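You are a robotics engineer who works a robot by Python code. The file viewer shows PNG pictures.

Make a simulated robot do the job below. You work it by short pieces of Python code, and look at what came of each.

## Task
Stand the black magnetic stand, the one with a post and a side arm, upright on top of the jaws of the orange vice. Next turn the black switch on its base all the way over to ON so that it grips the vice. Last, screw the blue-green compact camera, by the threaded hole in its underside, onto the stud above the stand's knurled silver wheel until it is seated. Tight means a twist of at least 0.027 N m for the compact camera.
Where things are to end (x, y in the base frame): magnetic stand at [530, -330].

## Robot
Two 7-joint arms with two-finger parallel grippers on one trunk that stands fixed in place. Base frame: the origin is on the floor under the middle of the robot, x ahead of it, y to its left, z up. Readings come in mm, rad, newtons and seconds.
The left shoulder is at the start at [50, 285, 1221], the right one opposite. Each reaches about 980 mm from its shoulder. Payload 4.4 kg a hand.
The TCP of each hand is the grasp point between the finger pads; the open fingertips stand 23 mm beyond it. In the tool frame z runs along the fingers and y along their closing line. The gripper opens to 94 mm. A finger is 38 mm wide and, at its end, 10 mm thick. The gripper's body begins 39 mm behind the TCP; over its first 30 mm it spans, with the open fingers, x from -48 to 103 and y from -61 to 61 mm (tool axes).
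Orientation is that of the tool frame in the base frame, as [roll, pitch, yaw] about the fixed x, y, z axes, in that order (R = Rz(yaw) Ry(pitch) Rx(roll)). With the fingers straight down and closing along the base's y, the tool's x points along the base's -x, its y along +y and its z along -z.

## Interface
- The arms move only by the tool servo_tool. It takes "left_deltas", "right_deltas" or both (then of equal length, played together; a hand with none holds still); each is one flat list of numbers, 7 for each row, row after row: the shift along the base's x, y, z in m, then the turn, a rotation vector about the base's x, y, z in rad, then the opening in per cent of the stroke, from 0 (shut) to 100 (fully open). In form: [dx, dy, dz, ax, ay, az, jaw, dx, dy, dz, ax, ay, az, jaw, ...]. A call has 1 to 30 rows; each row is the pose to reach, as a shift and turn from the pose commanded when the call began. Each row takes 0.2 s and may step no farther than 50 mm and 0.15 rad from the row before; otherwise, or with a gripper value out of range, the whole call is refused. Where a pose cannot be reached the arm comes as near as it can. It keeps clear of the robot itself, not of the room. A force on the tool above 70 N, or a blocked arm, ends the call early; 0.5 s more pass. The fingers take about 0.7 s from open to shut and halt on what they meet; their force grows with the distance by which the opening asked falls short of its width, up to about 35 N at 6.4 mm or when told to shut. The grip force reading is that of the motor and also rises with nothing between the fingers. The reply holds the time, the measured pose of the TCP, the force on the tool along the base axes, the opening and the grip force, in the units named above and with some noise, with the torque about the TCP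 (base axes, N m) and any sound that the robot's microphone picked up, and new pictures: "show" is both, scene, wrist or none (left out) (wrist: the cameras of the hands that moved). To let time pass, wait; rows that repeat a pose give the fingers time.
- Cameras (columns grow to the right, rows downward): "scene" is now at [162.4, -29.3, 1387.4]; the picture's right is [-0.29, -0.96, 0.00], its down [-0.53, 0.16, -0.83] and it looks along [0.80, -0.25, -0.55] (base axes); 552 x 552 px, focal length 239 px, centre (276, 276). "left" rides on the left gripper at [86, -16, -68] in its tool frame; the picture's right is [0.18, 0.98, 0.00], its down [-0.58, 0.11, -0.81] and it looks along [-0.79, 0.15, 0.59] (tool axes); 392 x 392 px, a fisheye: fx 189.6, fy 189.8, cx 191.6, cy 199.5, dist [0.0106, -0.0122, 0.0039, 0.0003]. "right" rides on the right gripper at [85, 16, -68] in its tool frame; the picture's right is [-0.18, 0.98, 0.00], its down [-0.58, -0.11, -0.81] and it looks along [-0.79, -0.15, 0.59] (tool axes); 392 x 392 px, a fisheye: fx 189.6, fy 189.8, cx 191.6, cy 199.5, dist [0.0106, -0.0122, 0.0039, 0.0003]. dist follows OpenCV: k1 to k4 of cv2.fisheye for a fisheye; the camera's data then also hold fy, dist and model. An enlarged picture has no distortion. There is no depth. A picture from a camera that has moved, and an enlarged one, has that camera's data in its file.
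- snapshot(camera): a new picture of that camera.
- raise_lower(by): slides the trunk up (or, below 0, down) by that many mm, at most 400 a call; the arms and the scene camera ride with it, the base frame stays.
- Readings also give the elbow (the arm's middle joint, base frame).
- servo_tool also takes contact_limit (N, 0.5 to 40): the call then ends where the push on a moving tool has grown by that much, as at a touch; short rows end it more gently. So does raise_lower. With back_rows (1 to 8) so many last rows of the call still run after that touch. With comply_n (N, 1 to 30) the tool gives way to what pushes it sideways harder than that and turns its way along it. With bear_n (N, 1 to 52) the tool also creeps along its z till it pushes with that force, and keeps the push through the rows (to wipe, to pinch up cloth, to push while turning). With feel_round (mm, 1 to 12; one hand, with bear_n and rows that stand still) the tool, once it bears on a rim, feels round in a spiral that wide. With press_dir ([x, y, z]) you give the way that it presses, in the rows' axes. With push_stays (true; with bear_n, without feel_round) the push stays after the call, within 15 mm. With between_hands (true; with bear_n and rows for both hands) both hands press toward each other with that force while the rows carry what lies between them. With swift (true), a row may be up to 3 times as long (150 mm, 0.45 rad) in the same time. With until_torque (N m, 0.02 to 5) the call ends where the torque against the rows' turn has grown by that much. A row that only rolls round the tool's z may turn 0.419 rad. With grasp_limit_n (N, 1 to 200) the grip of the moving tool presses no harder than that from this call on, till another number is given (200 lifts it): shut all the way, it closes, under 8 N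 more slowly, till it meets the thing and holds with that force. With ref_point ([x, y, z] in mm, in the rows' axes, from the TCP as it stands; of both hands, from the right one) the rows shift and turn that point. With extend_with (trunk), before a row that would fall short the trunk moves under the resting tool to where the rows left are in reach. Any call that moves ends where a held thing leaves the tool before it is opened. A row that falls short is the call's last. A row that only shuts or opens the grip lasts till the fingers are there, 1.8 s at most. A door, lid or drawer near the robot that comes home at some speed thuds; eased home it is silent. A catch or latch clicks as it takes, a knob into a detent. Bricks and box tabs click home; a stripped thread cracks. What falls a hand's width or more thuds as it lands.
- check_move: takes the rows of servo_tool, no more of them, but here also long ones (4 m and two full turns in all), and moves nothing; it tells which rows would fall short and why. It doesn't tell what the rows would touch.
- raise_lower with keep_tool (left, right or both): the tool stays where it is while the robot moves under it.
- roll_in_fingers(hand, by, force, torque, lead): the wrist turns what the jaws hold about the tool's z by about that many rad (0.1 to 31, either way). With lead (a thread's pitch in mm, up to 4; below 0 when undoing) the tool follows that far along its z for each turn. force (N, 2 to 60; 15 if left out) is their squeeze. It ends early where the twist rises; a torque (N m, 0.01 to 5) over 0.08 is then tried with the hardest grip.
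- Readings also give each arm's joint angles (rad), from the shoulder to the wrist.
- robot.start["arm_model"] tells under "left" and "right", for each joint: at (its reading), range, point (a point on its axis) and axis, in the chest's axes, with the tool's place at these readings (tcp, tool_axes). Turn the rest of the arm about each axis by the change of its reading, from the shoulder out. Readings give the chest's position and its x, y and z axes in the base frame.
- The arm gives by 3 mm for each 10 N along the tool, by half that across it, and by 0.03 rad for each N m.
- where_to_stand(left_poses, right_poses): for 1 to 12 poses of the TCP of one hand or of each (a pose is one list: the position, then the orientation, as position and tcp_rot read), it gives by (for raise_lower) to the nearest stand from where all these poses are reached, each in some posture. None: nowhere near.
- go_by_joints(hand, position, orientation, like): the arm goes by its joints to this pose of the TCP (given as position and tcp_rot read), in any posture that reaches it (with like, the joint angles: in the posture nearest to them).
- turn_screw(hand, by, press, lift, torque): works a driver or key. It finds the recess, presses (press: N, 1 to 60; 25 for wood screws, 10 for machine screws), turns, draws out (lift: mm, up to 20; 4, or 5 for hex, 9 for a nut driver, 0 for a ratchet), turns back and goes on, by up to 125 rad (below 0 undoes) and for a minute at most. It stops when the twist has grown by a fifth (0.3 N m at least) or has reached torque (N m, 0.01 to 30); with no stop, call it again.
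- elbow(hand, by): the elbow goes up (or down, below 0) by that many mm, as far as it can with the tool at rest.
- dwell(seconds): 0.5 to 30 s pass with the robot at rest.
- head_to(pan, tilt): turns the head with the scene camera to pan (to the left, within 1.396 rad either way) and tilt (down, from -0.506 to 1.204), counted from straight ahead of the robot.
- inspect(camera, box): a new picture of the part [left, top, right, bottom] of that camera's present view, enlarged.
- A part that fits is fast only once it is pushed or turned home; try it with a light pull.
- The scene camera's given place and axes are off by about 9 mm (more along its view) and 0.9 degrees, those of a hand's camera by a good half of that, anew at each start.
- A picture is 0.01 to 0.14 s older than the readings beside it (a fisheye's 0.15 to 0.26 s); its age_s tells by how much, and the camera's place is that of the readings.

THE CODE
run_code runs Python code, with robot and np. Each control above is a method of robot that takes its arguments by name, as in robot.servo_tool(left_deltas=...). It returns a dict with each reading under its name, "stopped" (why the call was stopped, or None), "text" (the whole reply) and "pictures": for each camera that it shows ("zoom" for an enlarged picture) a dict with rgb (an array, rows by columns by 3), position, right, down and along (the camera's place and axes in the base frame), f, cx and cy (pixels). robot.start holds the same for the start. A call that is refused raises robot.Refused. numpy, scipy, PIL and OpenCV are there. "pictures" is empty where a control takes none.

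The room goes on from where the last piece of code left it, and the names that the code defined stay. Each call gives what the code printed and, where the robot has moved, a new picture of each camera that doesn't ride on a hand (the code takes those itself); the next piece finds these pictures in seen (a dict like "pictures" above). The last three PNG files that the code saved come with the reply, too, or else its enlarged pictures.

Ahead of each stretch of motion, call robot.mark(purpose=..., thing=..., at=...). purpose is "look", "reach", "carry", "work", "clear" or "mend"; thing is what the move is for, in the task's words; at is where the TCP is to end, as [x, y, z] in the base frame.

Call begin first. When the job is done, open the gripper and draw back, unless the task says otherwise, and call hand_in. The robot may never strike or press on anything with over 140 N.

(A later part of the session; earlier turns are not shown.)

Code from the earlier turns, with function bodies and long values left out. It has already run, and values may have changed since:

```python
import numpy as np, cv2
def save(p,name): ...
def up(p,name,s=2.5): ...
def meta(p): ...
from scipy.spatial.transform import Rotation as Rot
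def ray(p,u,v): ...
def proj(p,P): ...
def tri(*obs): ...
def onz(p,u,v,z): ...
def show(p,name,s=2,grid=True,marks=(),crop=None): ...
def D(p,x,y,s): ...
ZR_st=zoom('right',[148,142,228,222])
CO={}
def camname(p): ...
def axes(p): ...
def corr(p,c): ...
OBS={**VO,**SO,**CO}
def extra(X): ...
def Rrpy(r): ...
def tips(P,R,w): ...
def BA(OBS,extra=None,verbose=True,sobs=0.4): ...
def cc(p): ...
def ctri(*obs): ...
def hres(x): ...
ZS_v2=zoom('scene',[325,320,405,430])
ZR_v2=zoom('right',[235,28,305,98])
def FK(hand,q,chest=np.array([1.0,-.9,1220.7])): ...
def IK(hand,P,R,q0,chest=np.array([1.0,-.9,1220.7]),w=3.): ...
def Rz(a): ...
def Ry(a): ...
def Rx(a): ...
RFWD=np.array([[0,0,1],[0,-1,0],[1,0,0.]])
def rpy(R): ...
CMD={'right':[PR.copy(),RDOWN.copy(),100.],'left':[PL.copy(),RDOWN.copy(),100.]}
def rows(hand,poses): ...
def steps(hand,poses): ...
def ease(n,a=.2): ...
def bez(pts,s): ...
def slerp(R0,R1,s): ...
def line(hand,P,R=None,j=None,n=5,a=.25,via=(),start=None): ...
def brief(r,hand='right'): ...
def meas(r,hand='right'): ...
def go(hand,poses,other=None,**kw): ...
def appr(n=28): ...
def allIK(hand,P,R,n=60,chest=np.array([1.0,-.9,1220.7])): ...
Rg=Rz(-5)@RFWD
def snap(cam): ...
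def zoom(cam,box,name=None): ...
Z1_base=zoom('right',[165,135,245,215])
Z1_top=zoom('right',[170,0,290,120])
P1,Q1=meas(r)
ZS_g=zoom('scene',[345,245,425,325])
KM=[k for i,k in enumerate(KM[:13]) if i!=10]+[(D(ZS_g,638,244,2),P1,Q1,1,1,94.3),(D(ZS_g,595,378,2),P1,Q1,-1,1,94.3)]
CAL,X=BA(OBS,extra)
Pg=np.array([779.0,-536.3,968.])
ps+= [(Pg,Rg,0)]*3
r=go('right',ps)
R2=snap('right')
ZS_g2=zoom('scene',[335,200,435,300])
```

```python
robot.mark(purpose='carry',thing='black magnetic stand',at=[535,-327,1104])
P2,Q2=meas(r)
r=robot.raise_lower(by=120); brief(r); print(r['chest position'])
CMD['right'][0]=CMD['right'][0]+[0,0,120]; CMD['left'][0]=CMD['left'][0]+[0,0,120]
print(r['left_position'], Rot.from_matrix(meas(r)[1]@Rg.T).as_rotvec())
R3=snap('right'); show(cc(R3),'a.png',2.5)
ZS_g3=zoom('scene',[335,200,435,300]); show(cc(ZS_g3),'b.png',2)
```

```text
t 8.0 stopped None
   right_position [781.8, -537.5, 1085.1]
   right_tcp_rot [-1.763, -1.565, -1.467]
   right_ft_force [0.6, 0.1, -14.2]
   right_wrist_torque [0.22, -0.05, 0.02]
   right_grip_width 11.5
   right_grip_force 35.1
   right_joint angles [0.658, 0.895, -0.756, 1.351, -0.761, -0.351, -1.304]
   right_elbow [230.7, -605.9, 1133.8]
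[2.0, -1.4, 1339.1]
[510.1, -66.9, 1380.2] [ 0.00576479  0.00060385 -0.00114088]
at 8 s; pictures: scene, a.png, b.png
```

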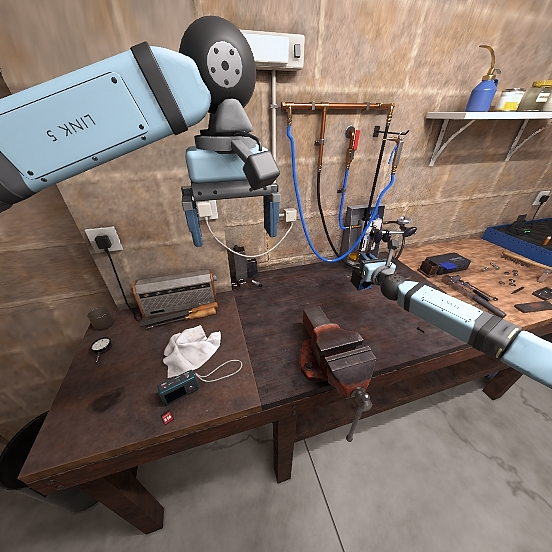

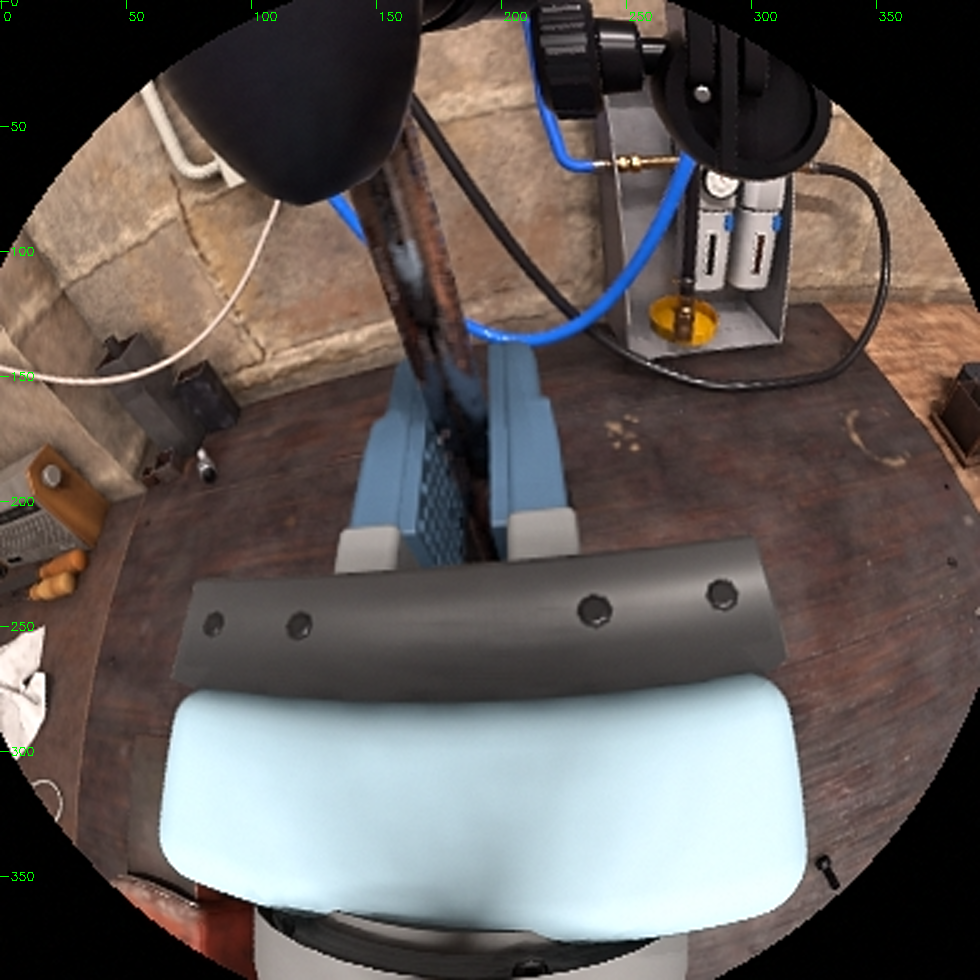

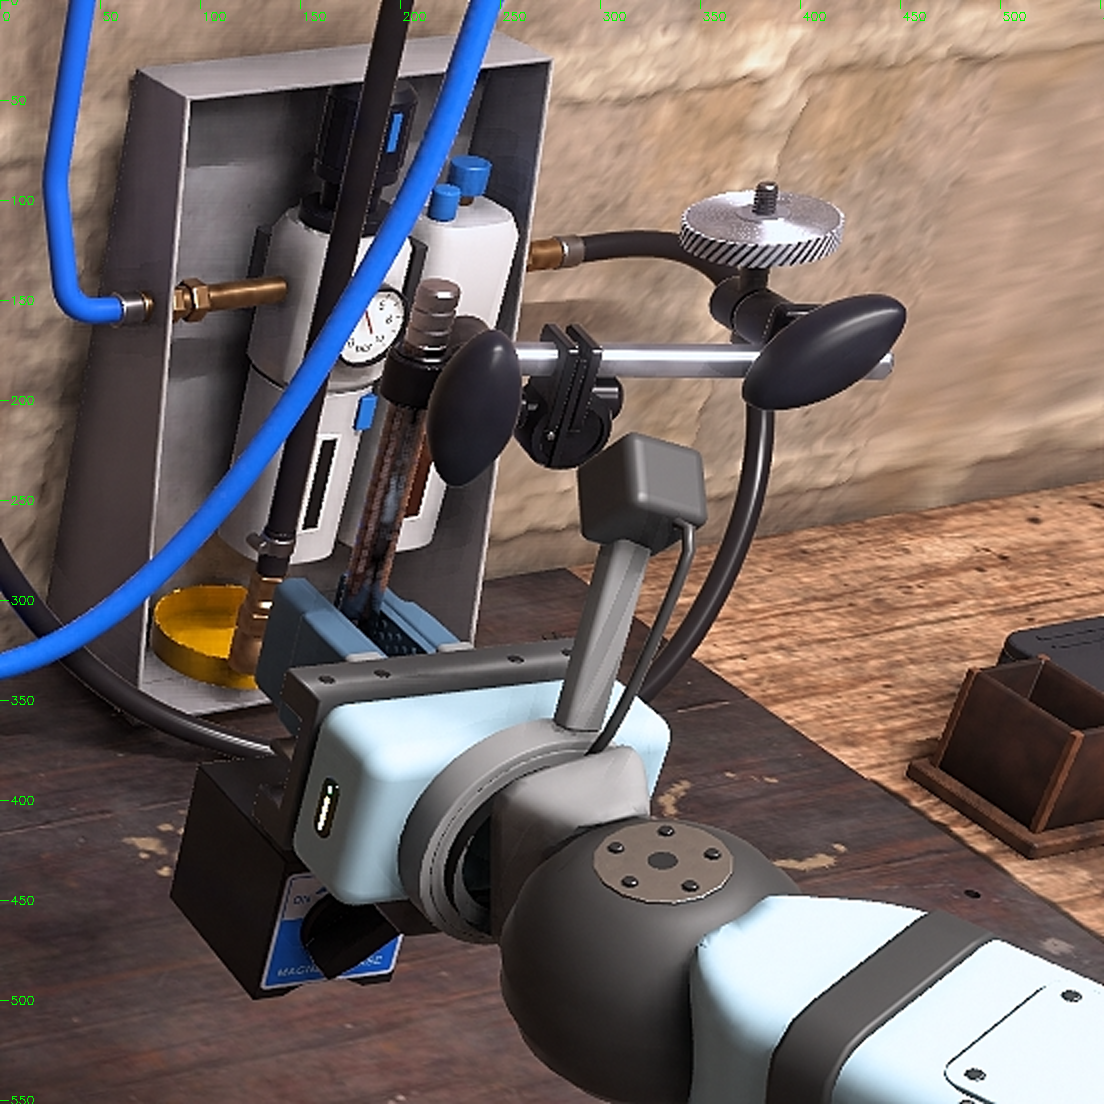

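```python
CMD['right'][0]=np.array([781.9,-537.3,1086.3]); CMD['left'][0]=np.array([510.1,-66.9,1380.2])
Pa=np.array([534.5,-327,1117.])
ps=line('right',Pa,RFWD,0,n=16,a=.3,via=([740,-505,1150],[545,-336,1155]))
print(steps('right',ps)); print([p[0].round(0) for p in ps])
ck=robot.check_move(right_deltas=rows('right',ps)); print(ck['text'])
if 'short' not in ck['text'] or 'no row' in ck['text'].lower():
    r=go('right',ps); print(r['chest position'])
    ZS_p=zoom('scene',[300,290,390,380]); show(cc(ZS_p),'a.png',2)
    L1=snap('left'); show(cc(L1),'b.png',2.5)
    R4=snap('right'); show(cc(R4),'c.png',2.5)
```

```text
(np.float64(39.3), 0.008)
[array([ 781., -536., 1088.]), array([ 777., -533., 1093.]), array([ 768., -526., 1101.]), array([ 754., -515., 1111.]), array([ 732., -496., 1121.]), array([ 705., -474., 1130.]), array([ 676., -449., 1136.]), array([ 646., -423., 1140.]), array([ 617., -399., 1141.]), array([ 591., -375., 1140.]), array([ 567., -355., 1136.]), array([ 550., -341., 1131.]), array([ 541., -332., 1126.]), array([ 536., -329., 1121.]), array([ 535., -327., 1118.]), array([ 534., -327., 1117.])]
every row is in reach
t 12.0 stopped None
   right_position [532.2, -326.2, 1118.7]
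   right_tcp_rot [-2.127, -1.568, -1.018]
   right_ft_force [0.0, 0.0, -15.3]
   right_wrist_torque [0.21, 0.0, 0.01]
   right_grip_width 11.5
   right_grip_force 35.1
   right_joint angles [0.4, 1.101, -0.92, 2.251, -0.668, -1.007, -1.494]
   right_elbow [141.7, -651.7, 1157.7]
   right joints allow a turn about the tool's z of [4.887, -1.745]
[0.8, -1.2, 1339.8]
at 12 s; pictures: scene, a.png, b.png, c.png
```

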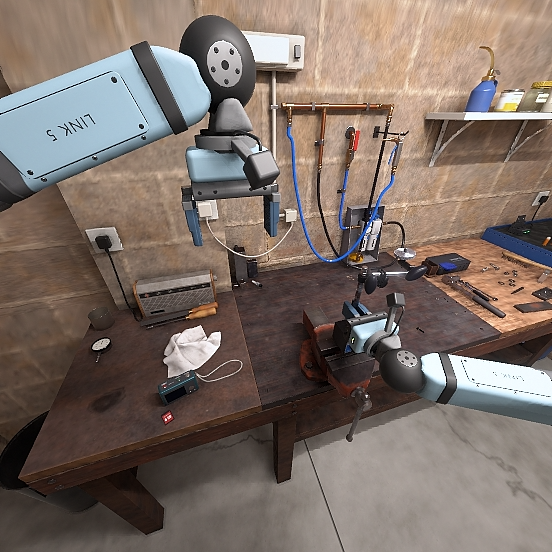

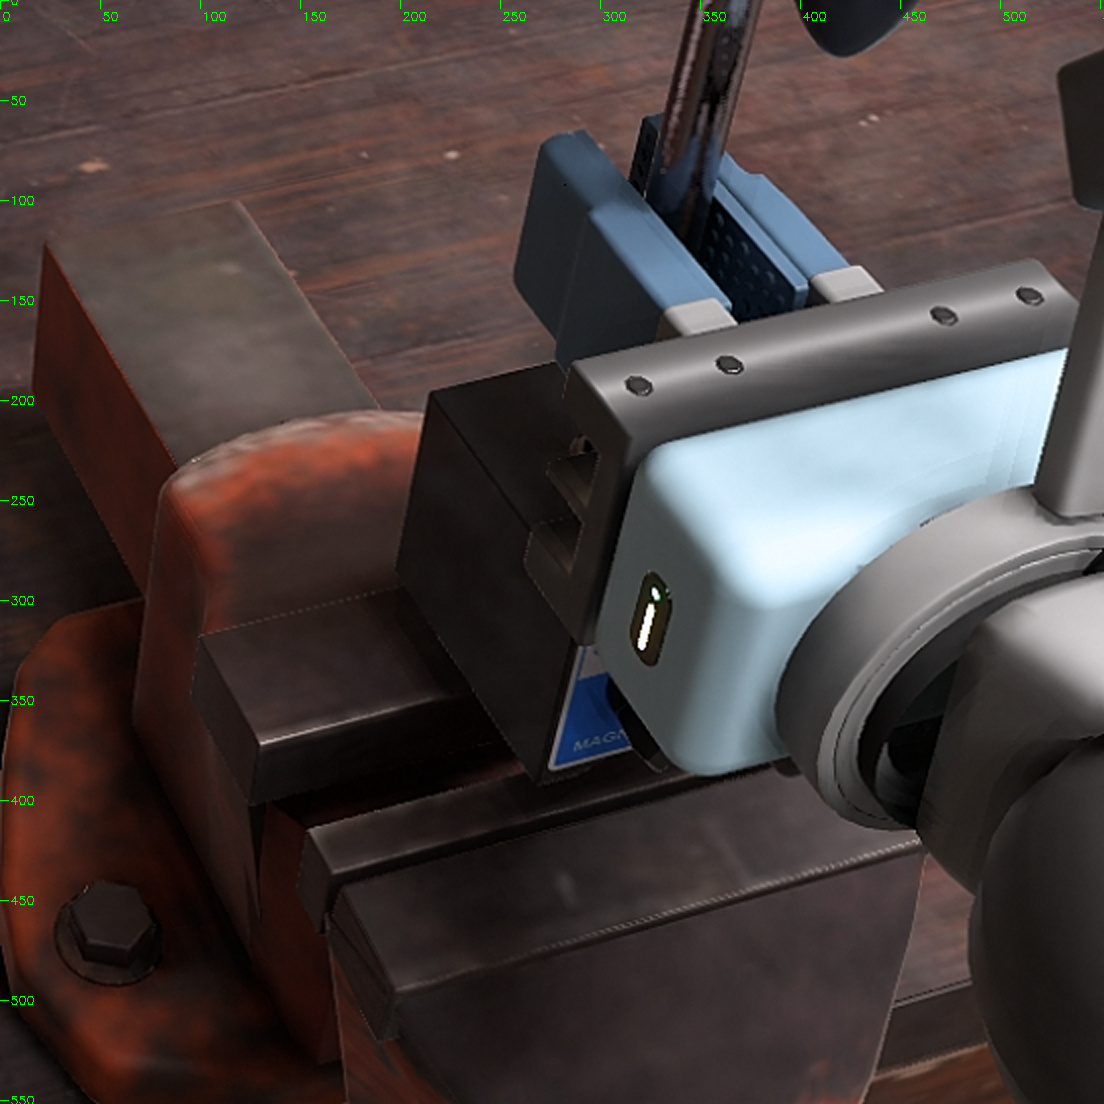

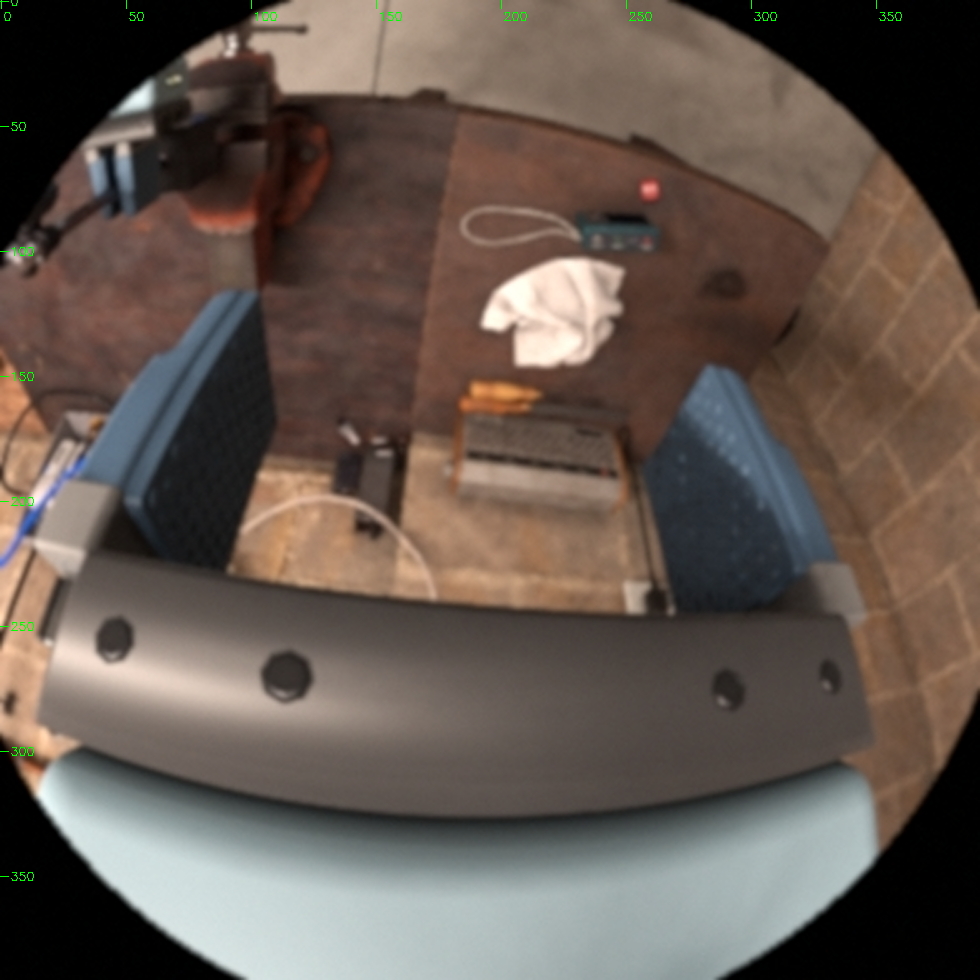

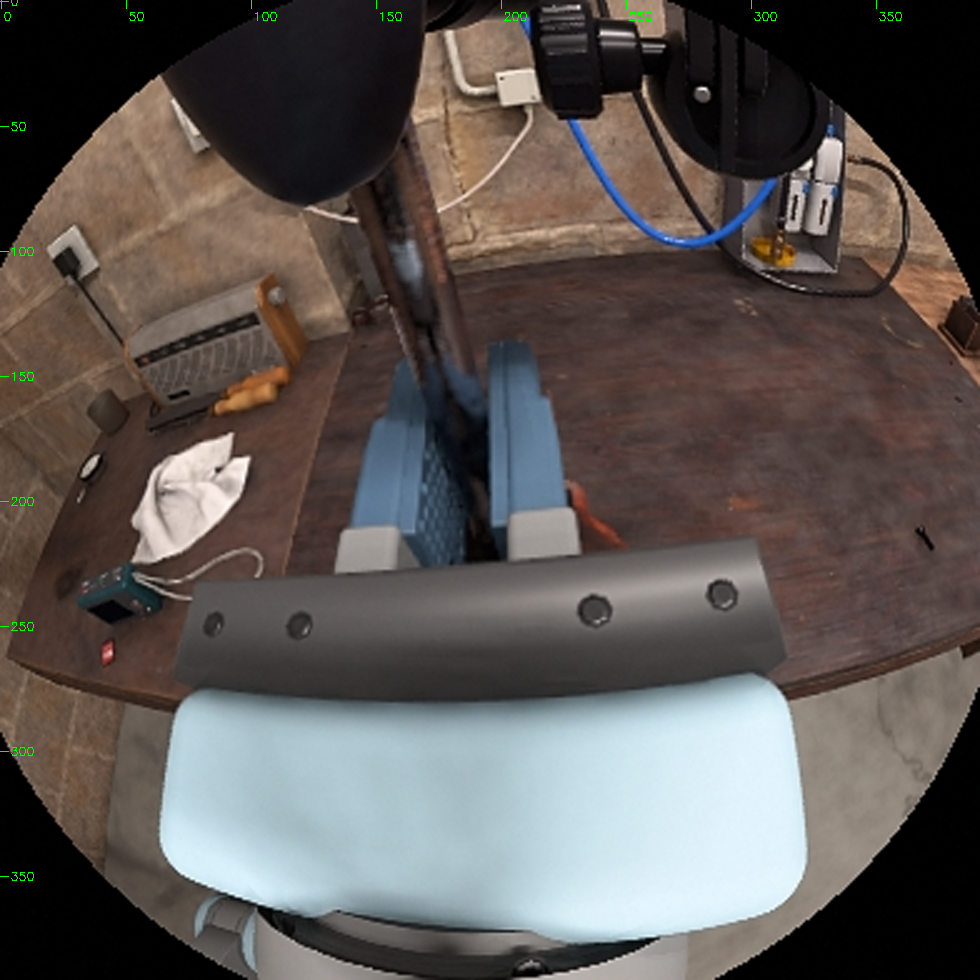

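```python
p=cc(ZS_p)
for k,(u,v),z in [('bot FL',(540,786),1009.2),('bot RL',(397,573),1009.2),('top RL',(431,392),1062.7),('rearjaw FL',(260,745),994.7),('rearjaw RL',(200,637),994.7),('plate RL',(309,828),994.7),('plate FL',(336,873),994.7),('body FL',(396,993),989.6)]:
    print(k,onz(*D(p,u,v,2),z), X[k].round(1) if k in X else '')
ZL_p=zoom('left',[45,20,115,90]); show(cc(ZL_p),'a.png',2.5)
ZR_c2=zoom('right',[22,205,92,275]); show(cc(ZR_c2),'b.png',2.5,marks=[X[k] for k in CO])
```

```text
bot FL [ 503.4 -302.8 1009.2] [ 752.5 -508.5  860.4]
bot RL [ 562.6 -301.8 1009.2] 
top RL [ 564.  -302.7 1062.7] [ 812.2 -513.9  913.8]
rearjaw FL [ 539.4 -259.3  994.7] [ 539.5 -259.2  994.6]
rearjaw RL [ 569.8 -259.4  994.7] [ 569.  -259.5  995.2]
plate RL [ 517.4 -259.7  994.7] [ 516.5 -259.2  995.1]
plate FL [ 505.9 -260.1  994.7] [ 505.8 -259.3  994.2]
body FL [ 480.6 -260.9  989.6] [ 480.  -260.6  989.5]
at 12 s; pictures: a.png, b.png
```

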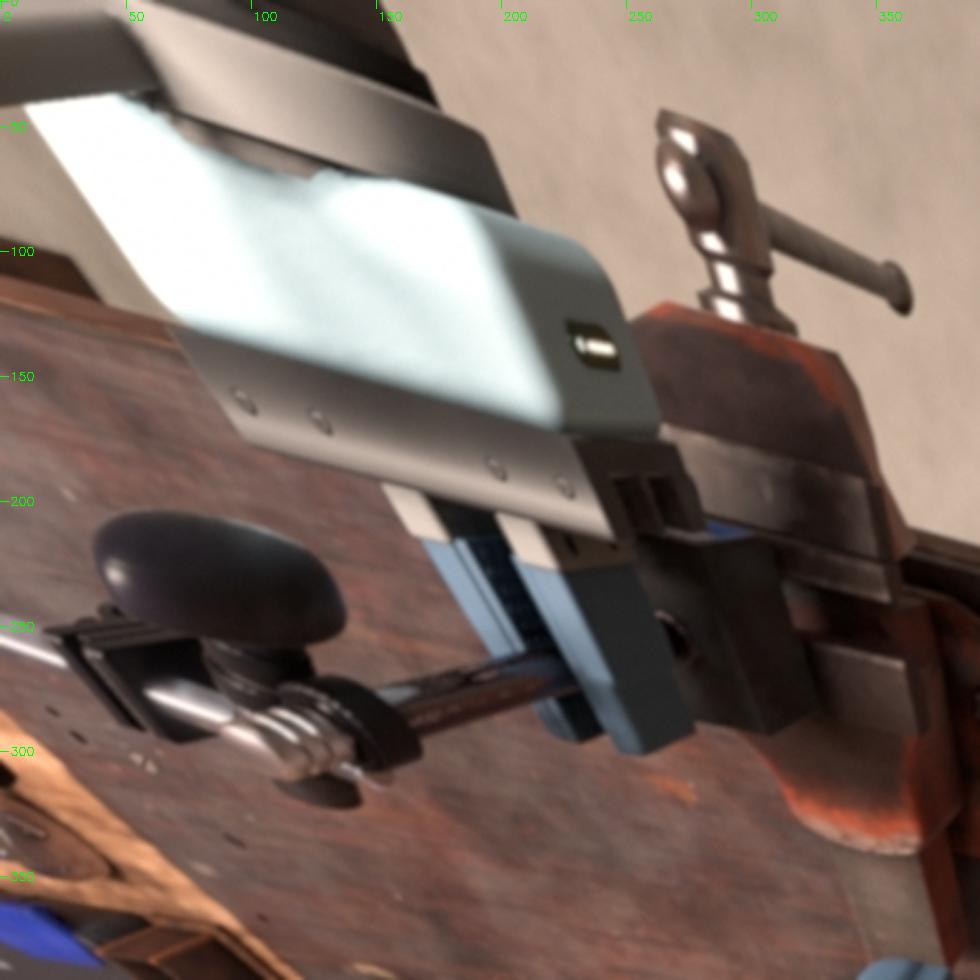

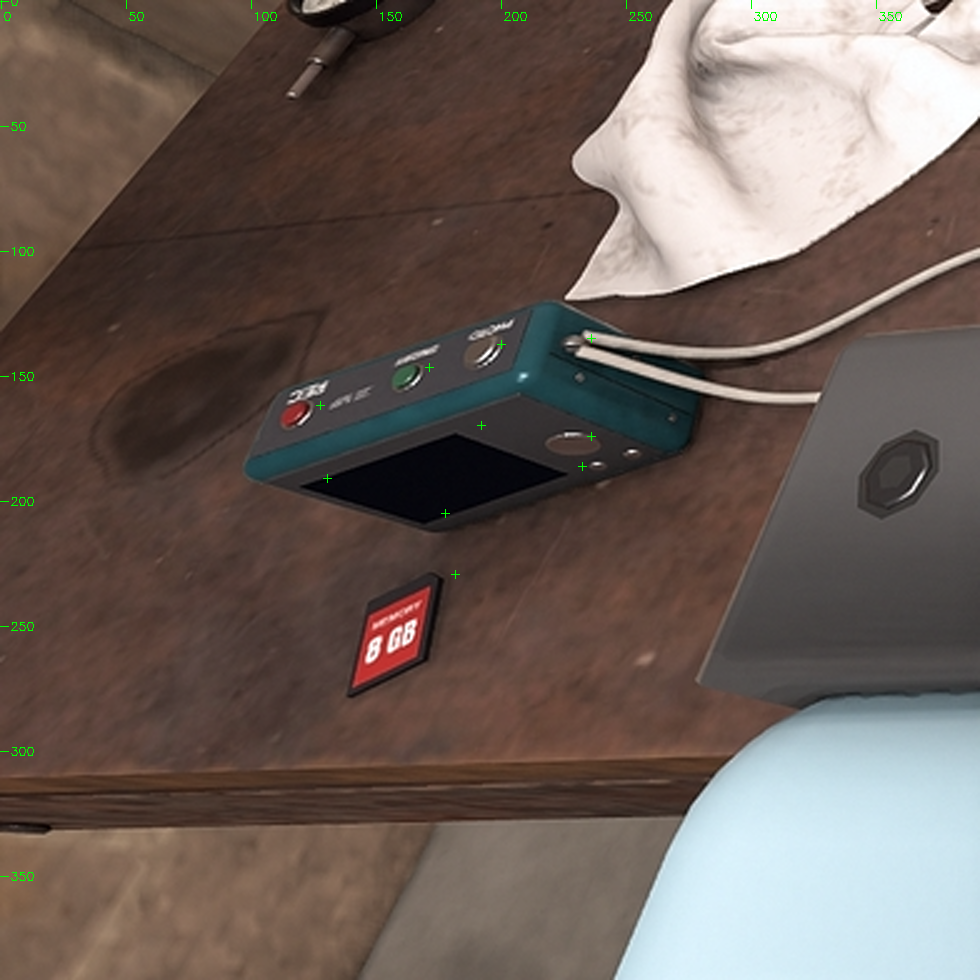

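```python
for k,b in {'rec':(294,413),'onoff':(406,376),'photo':(481,351),'scr TL':(300,487),'scr TR':(457,434),'scr BL':(424,524),'scr BR':(568,474),'dial':(573,442),'lug':(574,343),'card':(431,586)}.items():
    OBS[k]=OBS[k]+[D(ZR_c2,*b,2.5)]
P0=CMD['right'][0].copy()
ps=[(P0+[dx,0,-dz],RFWD,0) for dx,dz in [(.7,4),(1.3,8),(1.5,11),(1.5,13)]+[(1.5,13+1.0*i) for i in range(1,10)]]
r=go('right',ps,contact_limit=9)
print(r['text'][:200])
```

```text
t 14.8 stopped stopped in row 11 (right hand): the force on the tool changed by as much as was asked; the commanded pose now lies on the row's line, as far along as the tool got
   right_position [534.4, -325.7, 1102.4]
   right_tcp_rot [-2.185, -1.568, -0.959]
   right_ft_force [-1.2, 0.1, -10.6]
   right_wrist_torque [0.22, -0.02, -0.03]
   right_grip_width 11.5
   right_grip_force 34.9
   right_joint angles [0.38, 1.084, -0.929, 2.222, -0.709, -0.995, -1.471]
   right_elbow [138.3, -647.5, 1149.3]
   right joints allow a turn about the tool's z of [4.887, -1.745]
   stopped in row 11 (right hand) the force on the tool changed by as much as was asked; the commanded pose now lies on the row's line, as far along as the tool got
time: 14.8
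left_position: [507.9, -65.7, 1382.6]
left_tcp_rot: [3.141, -0.001, 3.141]
left_ft_force: [0.8, 0.8, -0.4]
left_wrist_torque: [0.02, 0.04, 0.01]
left_grip_width: 94.1
left_grip_force: 0.1
l
at 15 s; pictures: scene
```

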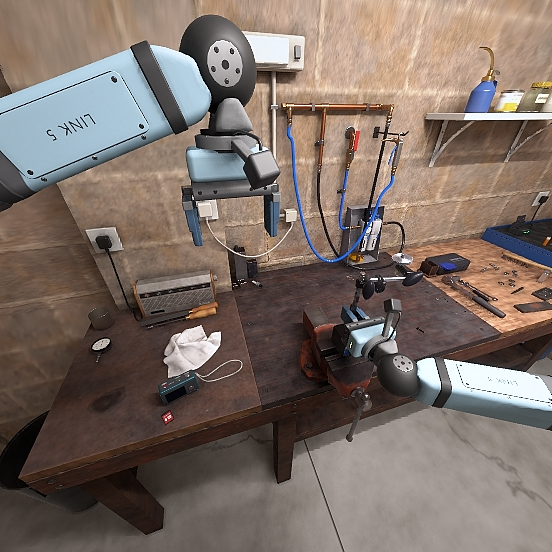

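```python
CMD['right'][1]=RFWD
P0=CMD['right'][0].copy()
ps=[(P0+[0,0,-1.5],RFWD,0),(P0+[0,0,-1.5],RFWD,0)]
r=go('right',ps)
if r['right_ft_force'][2]>-6:
    robot.mark(purpose='clear',thing='black magnetic stand',at=[float(P0[0]),float(P0[1]),float(P0[2]-1.5)])
    r=go('right',[(P0+[0,0,-1.5],RFWD,30)])
ZS_p2=zoom('scene',[300,290,390,380]); show(cc(ZS_p2),'a.png',2)
R5=snap('right'); show(cc(R5),'c.png',2.5)
```

```text
t 15.2 stopped None
   right_position [534.6, -325.5, 1102.3]
   right_tcp_rot [1.489, -1.569, 1.651]
   right_ft_force [1.7, -1.1, -6.8]
   right_wrist_torque [0.18, 0.15, 0.01]
   right_grip_width 11.5
   right_grip_force 35.1
   right_joint angles [0.38, 1.084, -0.929, 2.22, -0.712, -0.995, -1.473]
   right_elbow [138.3, -647.5, 1149.3]
   right joints allow a turn about the tool's z of [5.061, -1.745]
at 15 s; pictures: scene, a.png, c.png
```

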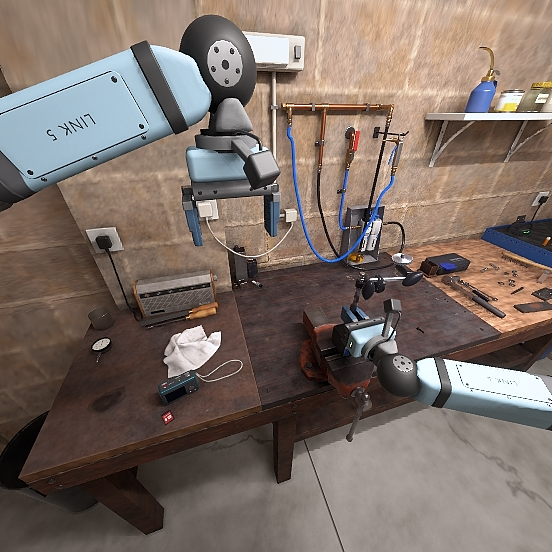

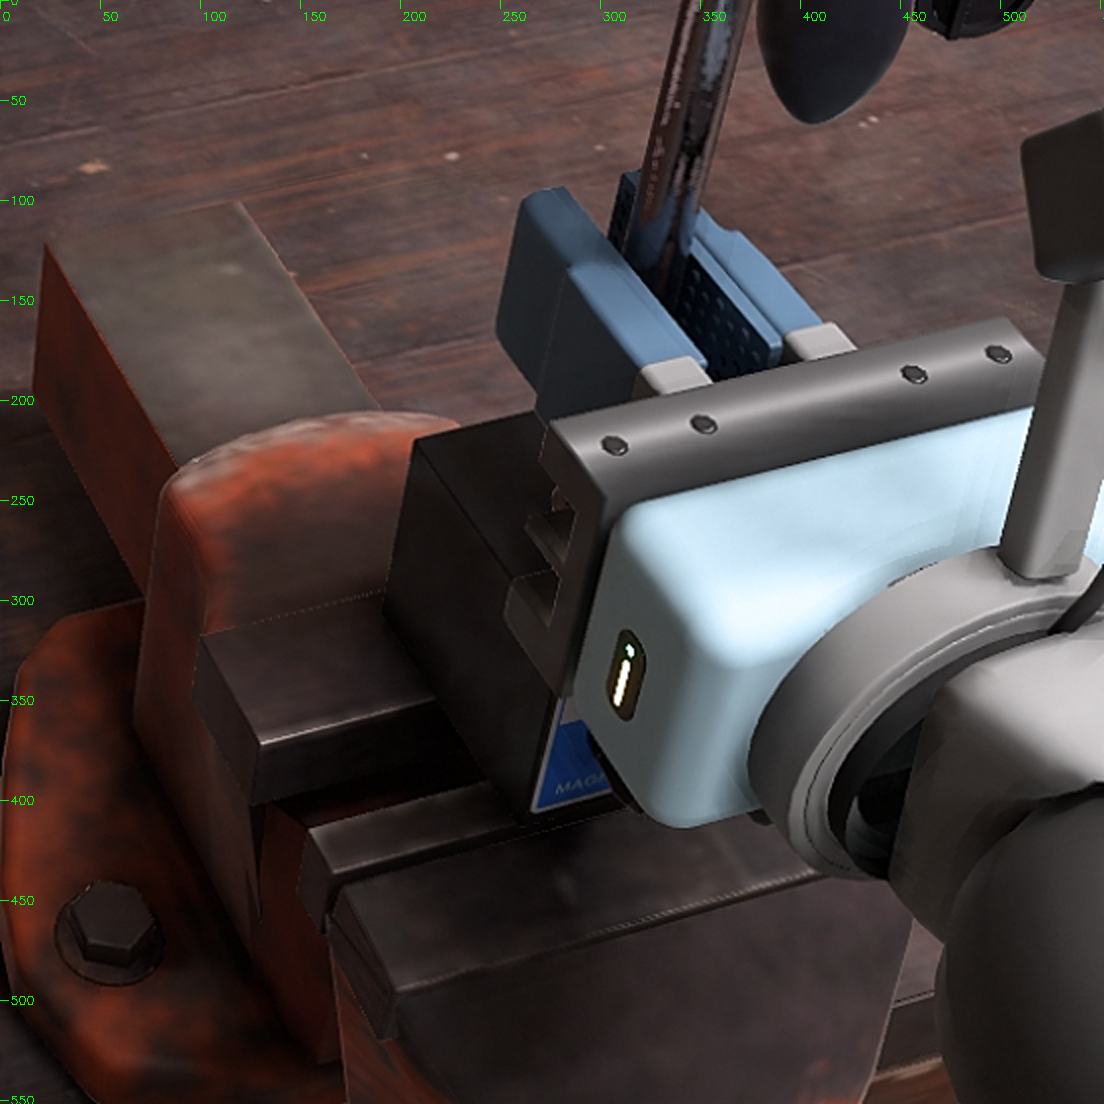

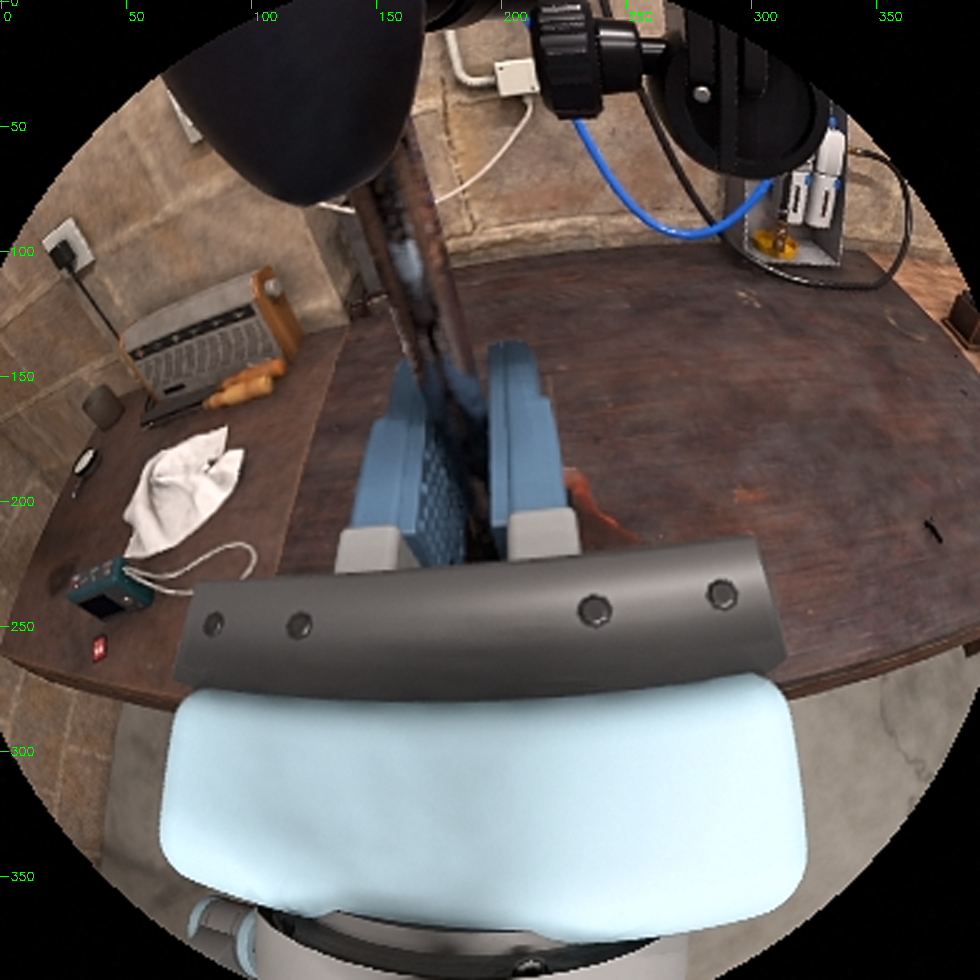

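```python
P5,Q5=meas(r)
def onplane(p,u,v,P,n):
    o,d=ray(p,u,v); return o+d*((np.array(P)-o)@n)/(d@n)
p=cc(ZS_p2)
for k,(u,v),zt in [('rail FL top',(551,421),-39),('rail FR top',(1003,317),-39),('rail FL bot',(505,617),-39)]:
    print(k,(Q5.T@(onplane(*D(p,u,v,2),P5+Q5[:,2]*zt,Q5[:,2])-P5)).round(1))
for k,(u,v) in [('rail RL top',(609,500)),('rail RL bot',(558,695)),('body RL top',(700,655)),('body RL bot',(660,815))]:
    print(k,(Q5.T@(onplane(*D(p,u,v,2),P5+Q5[:,1]*-50,Q5[:,1])-P5)).round(1))
print('ball',ctri(D(ZS_v2,675,456,2),D(ZR_v2,452,486,2.5)))
b=ctri(D(ZS_v2,675,456,2),D(ZR_v2,452,486,2.5))[0]
o,d=ray(cc(ZS_v2),*D(ZS_v2,724,460,2)[1:]); print('ball r',np.linalg.norm(np.cross(b-o,d)))
for k,(u,v),z in [('bot FL',(524,824),994.7),('bot RL',(384,612),994.7),('top RL',(414,441),1048.2),('rearjaw RL',(200,637),994.7),('plate FL',(336,873),994.7)]:
    print(k,onz(*D(p,u,v,2),z))
```

```text
rail FL top [ 25.3 -46.  -39. ]
rail FR top [ 24.3  48.3 -39. ]
rail FL bot [-25.7 -46.6 -39. ]
rail RL top [ 31.2 -50.  -63. ]
rail RL bot [-19.8 -50.  -62. ]
body RL top [ 25.4 -50.  -92.5]
body RL bot [-13.9 -50.  -93.5]
ball (array([ 419.2, -322.3,  948.5]), [0.0, 0.0])
ball r 9.410914573463307
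bot FL [ 505.3 -302.6  994.7]
bot RL [ 564.4 -301.5  994.7]
top RL [ 564.6 -301.1 1048.2]
rearjaw RL [ 569.8 -259.3  994.7]
plate FL [ 505.9 -259.9  994.7]
at 15 s; pictures: none, as the robot has not moved
```

```python
P0=CMD['right'][0].copy()
robot.mark(purpose='clear',thing='black magnetic stand',at=[490,-326,1100])
r=go('right',[(P0+[0,0,-.8],RFWD,0),(P0+[0,0,-.8],RFWD,26),(P0+[0,0,-.8],RFWD,26)])
if abs(r['right_ft_force'][2])<2.5 and r['right_grip_width']>20:
    robot.mark(purpose='reach',thing='black switch on the stand base',at=[478,-326,1022])
    Ps=np.array([450,-326,1027.]); Rs=RFWD@Rz(55)
    P0=CMD['right'][0].copy()
    ps=[]
    for s in ease(14,.25):
        w=np.clip((s-.3)/.7,0,1); w=w*w*(3-2*w)
        ps.append((bez([P0,[470,-326,1102],[440,-326,1100],Ps],s),RFWD@Rz(55*w),26))
    print(steps('right',ps),[(p[0].round(0)) for p in ps])
    ck=robot.check_move(right_deltas=rows('right',ps)); print(ck['text'])
    if ck['text'].startswith('every'):
        r=go('right',ps)
        R6=snap('right'); show(cc(R6),'a.png',2.5)
        ZS_p3=zoom('scene',[310,300,400,390]); show(cc(ZS_p3),'b.png',2)
```

```text
t 16.7 stopped None
   left_mean force [-0.15, -0.12, 0.0]
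   right_position [533.5, -327.4, 1100.7]
   right_tcp_rot [1.375, -1.571, 1.766]
   right_ft_force [-0.5, -0.3, -0.2]
   right_mean force [-0.15, -0.22, -0.02]
   right_wrist_torque [-0.03, -0.01, 0.0]
   right_grip_width 24.5
   right_grip_force 0.0
   right_joint angles [0.377, 1.084, -0.929, 2.215, -0.721, -0.991, -1.464]
   right_elbow [138.2, -647.3, 1151.2]
   right joints allow a turn about the tool's z of [5.061, -1.745]
(np.float64(14.9), 0.193) [array([ 532., -326., 1100.]), array([ 524., -326., 1100.]), array([ 512., -326., 1100.]), array([ 498., -326., 1100.]), array([ 484., -326., 1099.]), array([ 473., -326., 1096.]), array([ 464., -326., 1092.]), array([ 457., -326., 1085.]), array([ 452., -326., 1077.]), array([ 449., -326., 1065.]), array([ 448., -326., 1051.]), array([ 449., -326., 1038.]), array([ 450., -326., 1030.]), array([ 450., -326., 1027.])]
every row is in reach
Traceback (most recent call last):
  File "code25", line 16, in <module>
    r=go('right',ps)
  File "code12", line 50, in go
    r=robot.servo_tool(**a,**kw)
Refused: row 8 steps farther than a row can; nothing moved
at 17 s; pictures: scene
```

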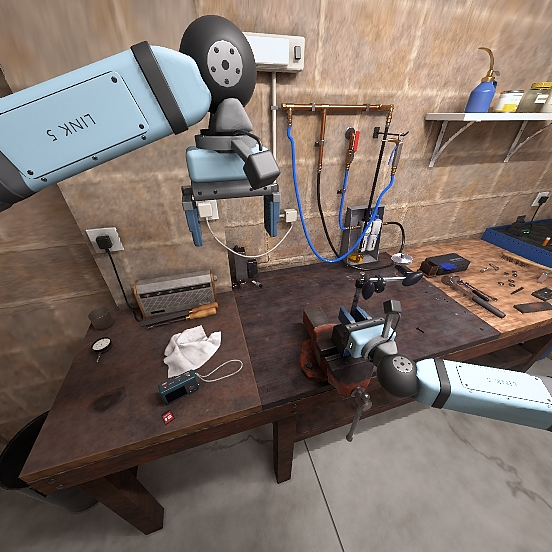

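```python
CMD['right'][0]=np.array([533.7,-327.3,1100.6])
P0=CMD['right'][0].copy()
ps=[]
for s in ease(15,.25):
    w=np.clip((s-.22)/.78,0,1)
    ps.append((bez([P0,[470,-327,1102],[440,-326,1100],Ps],s),RFWD@Rz(55*w),26))
print(steps('right',ps))
r=go('right',ps)
R6=snap('right'); show(cc(R6),'a.png',2.5)
ZS_p3=zoom('scene',[310,300,400,390]); show(cc(ZS_p3),'b.png',2)
```

```text
(np.float64(13.3), 0.109)
t 20.0 stopped None
   right_position [449.6, -324.9, 1028.2]
   right_tcp_rot [-1.573, -0.612, -1.568]
   right_ft_force [0.0, 0.8, 0.2]
   right_wrist_torque [0.0, -0.03, 0.0]
   right_grip_width 24.5
   right_grip_force 0.0
   right_joint angles [0.021, 1.066, -0.843, 2.236, -1.042, -1.014, -0.368]
   right_elbow [67.3, -646.4, 1122.8]
   right joints allow a turn about the tool's z of [5.76, -2.793]
at 20 s; pictures: scene, a.png, b.png
```

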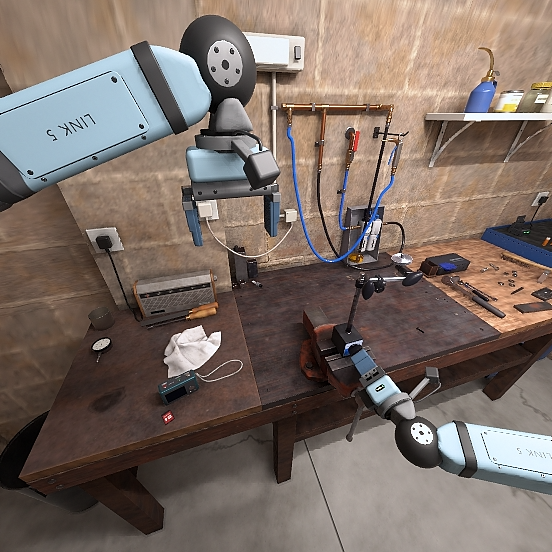

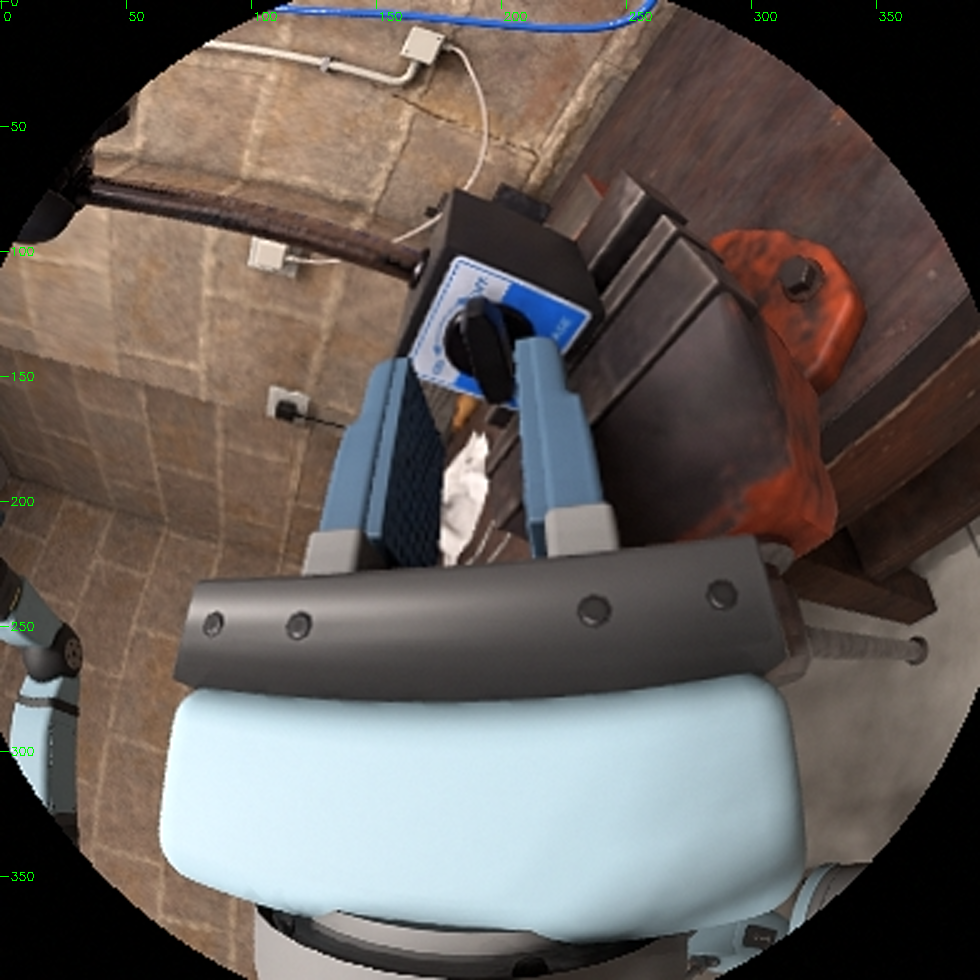

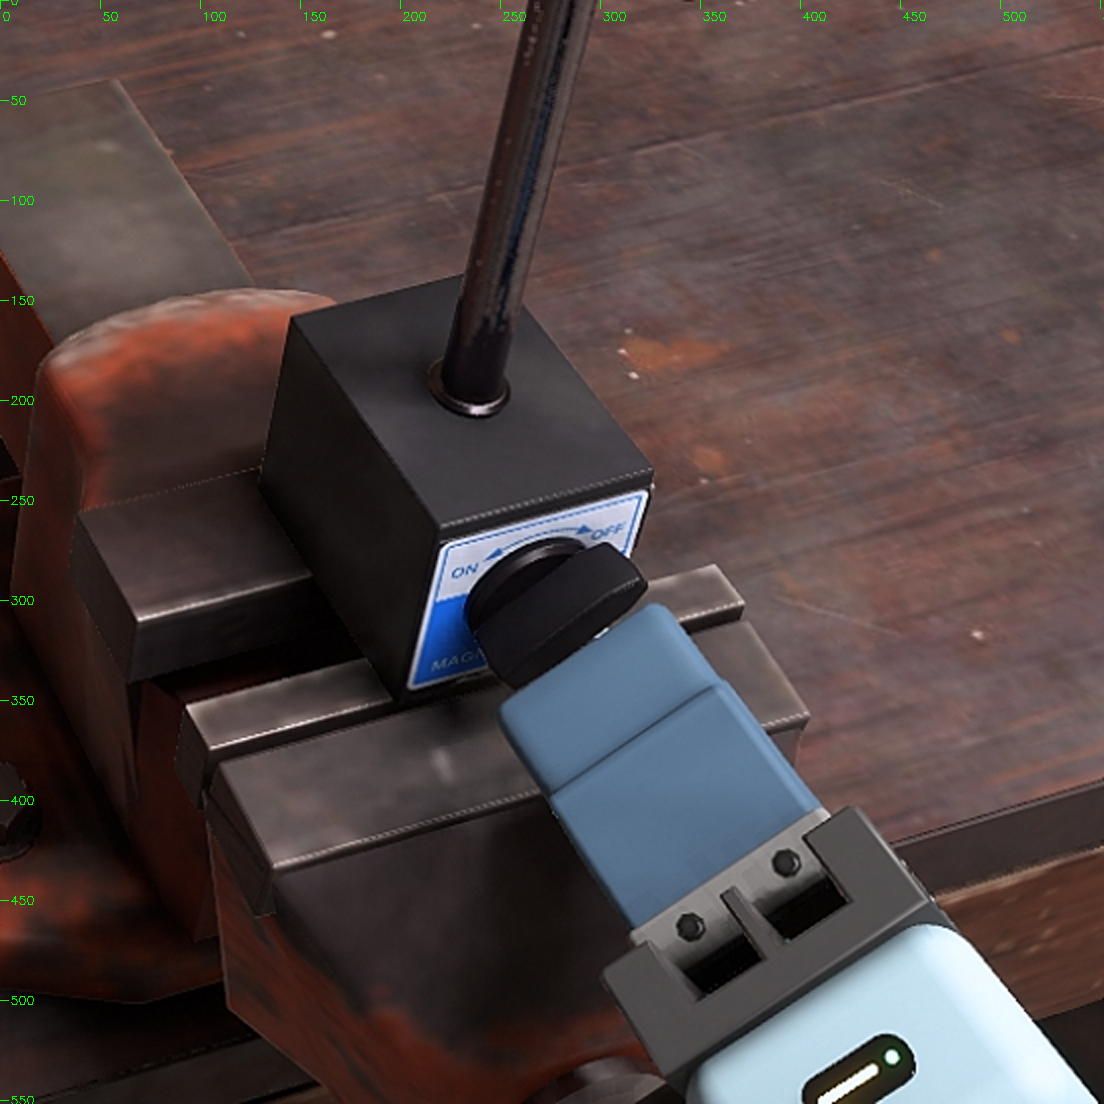

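```python
P6,Q6=meas(r)
def bright(p,g=.55):
    q=dict(p); q['rgb']=(255*(p['rgb']/255.)**g).astype(np.uint8); return q
Z6=zoom('right',[160,92,240,172]); show(bright(Z6),'a.png',3)
Z6b=zoom('right',[165,55,305,195]); show(Z6b,'b.png',3)
ZS_p4=zoom('scene',[335,328,375,368]); show(bright(ZS_p4),'c.png',2)
```

```text
at 20 s; pictures: a.png, b.png, c.png
```

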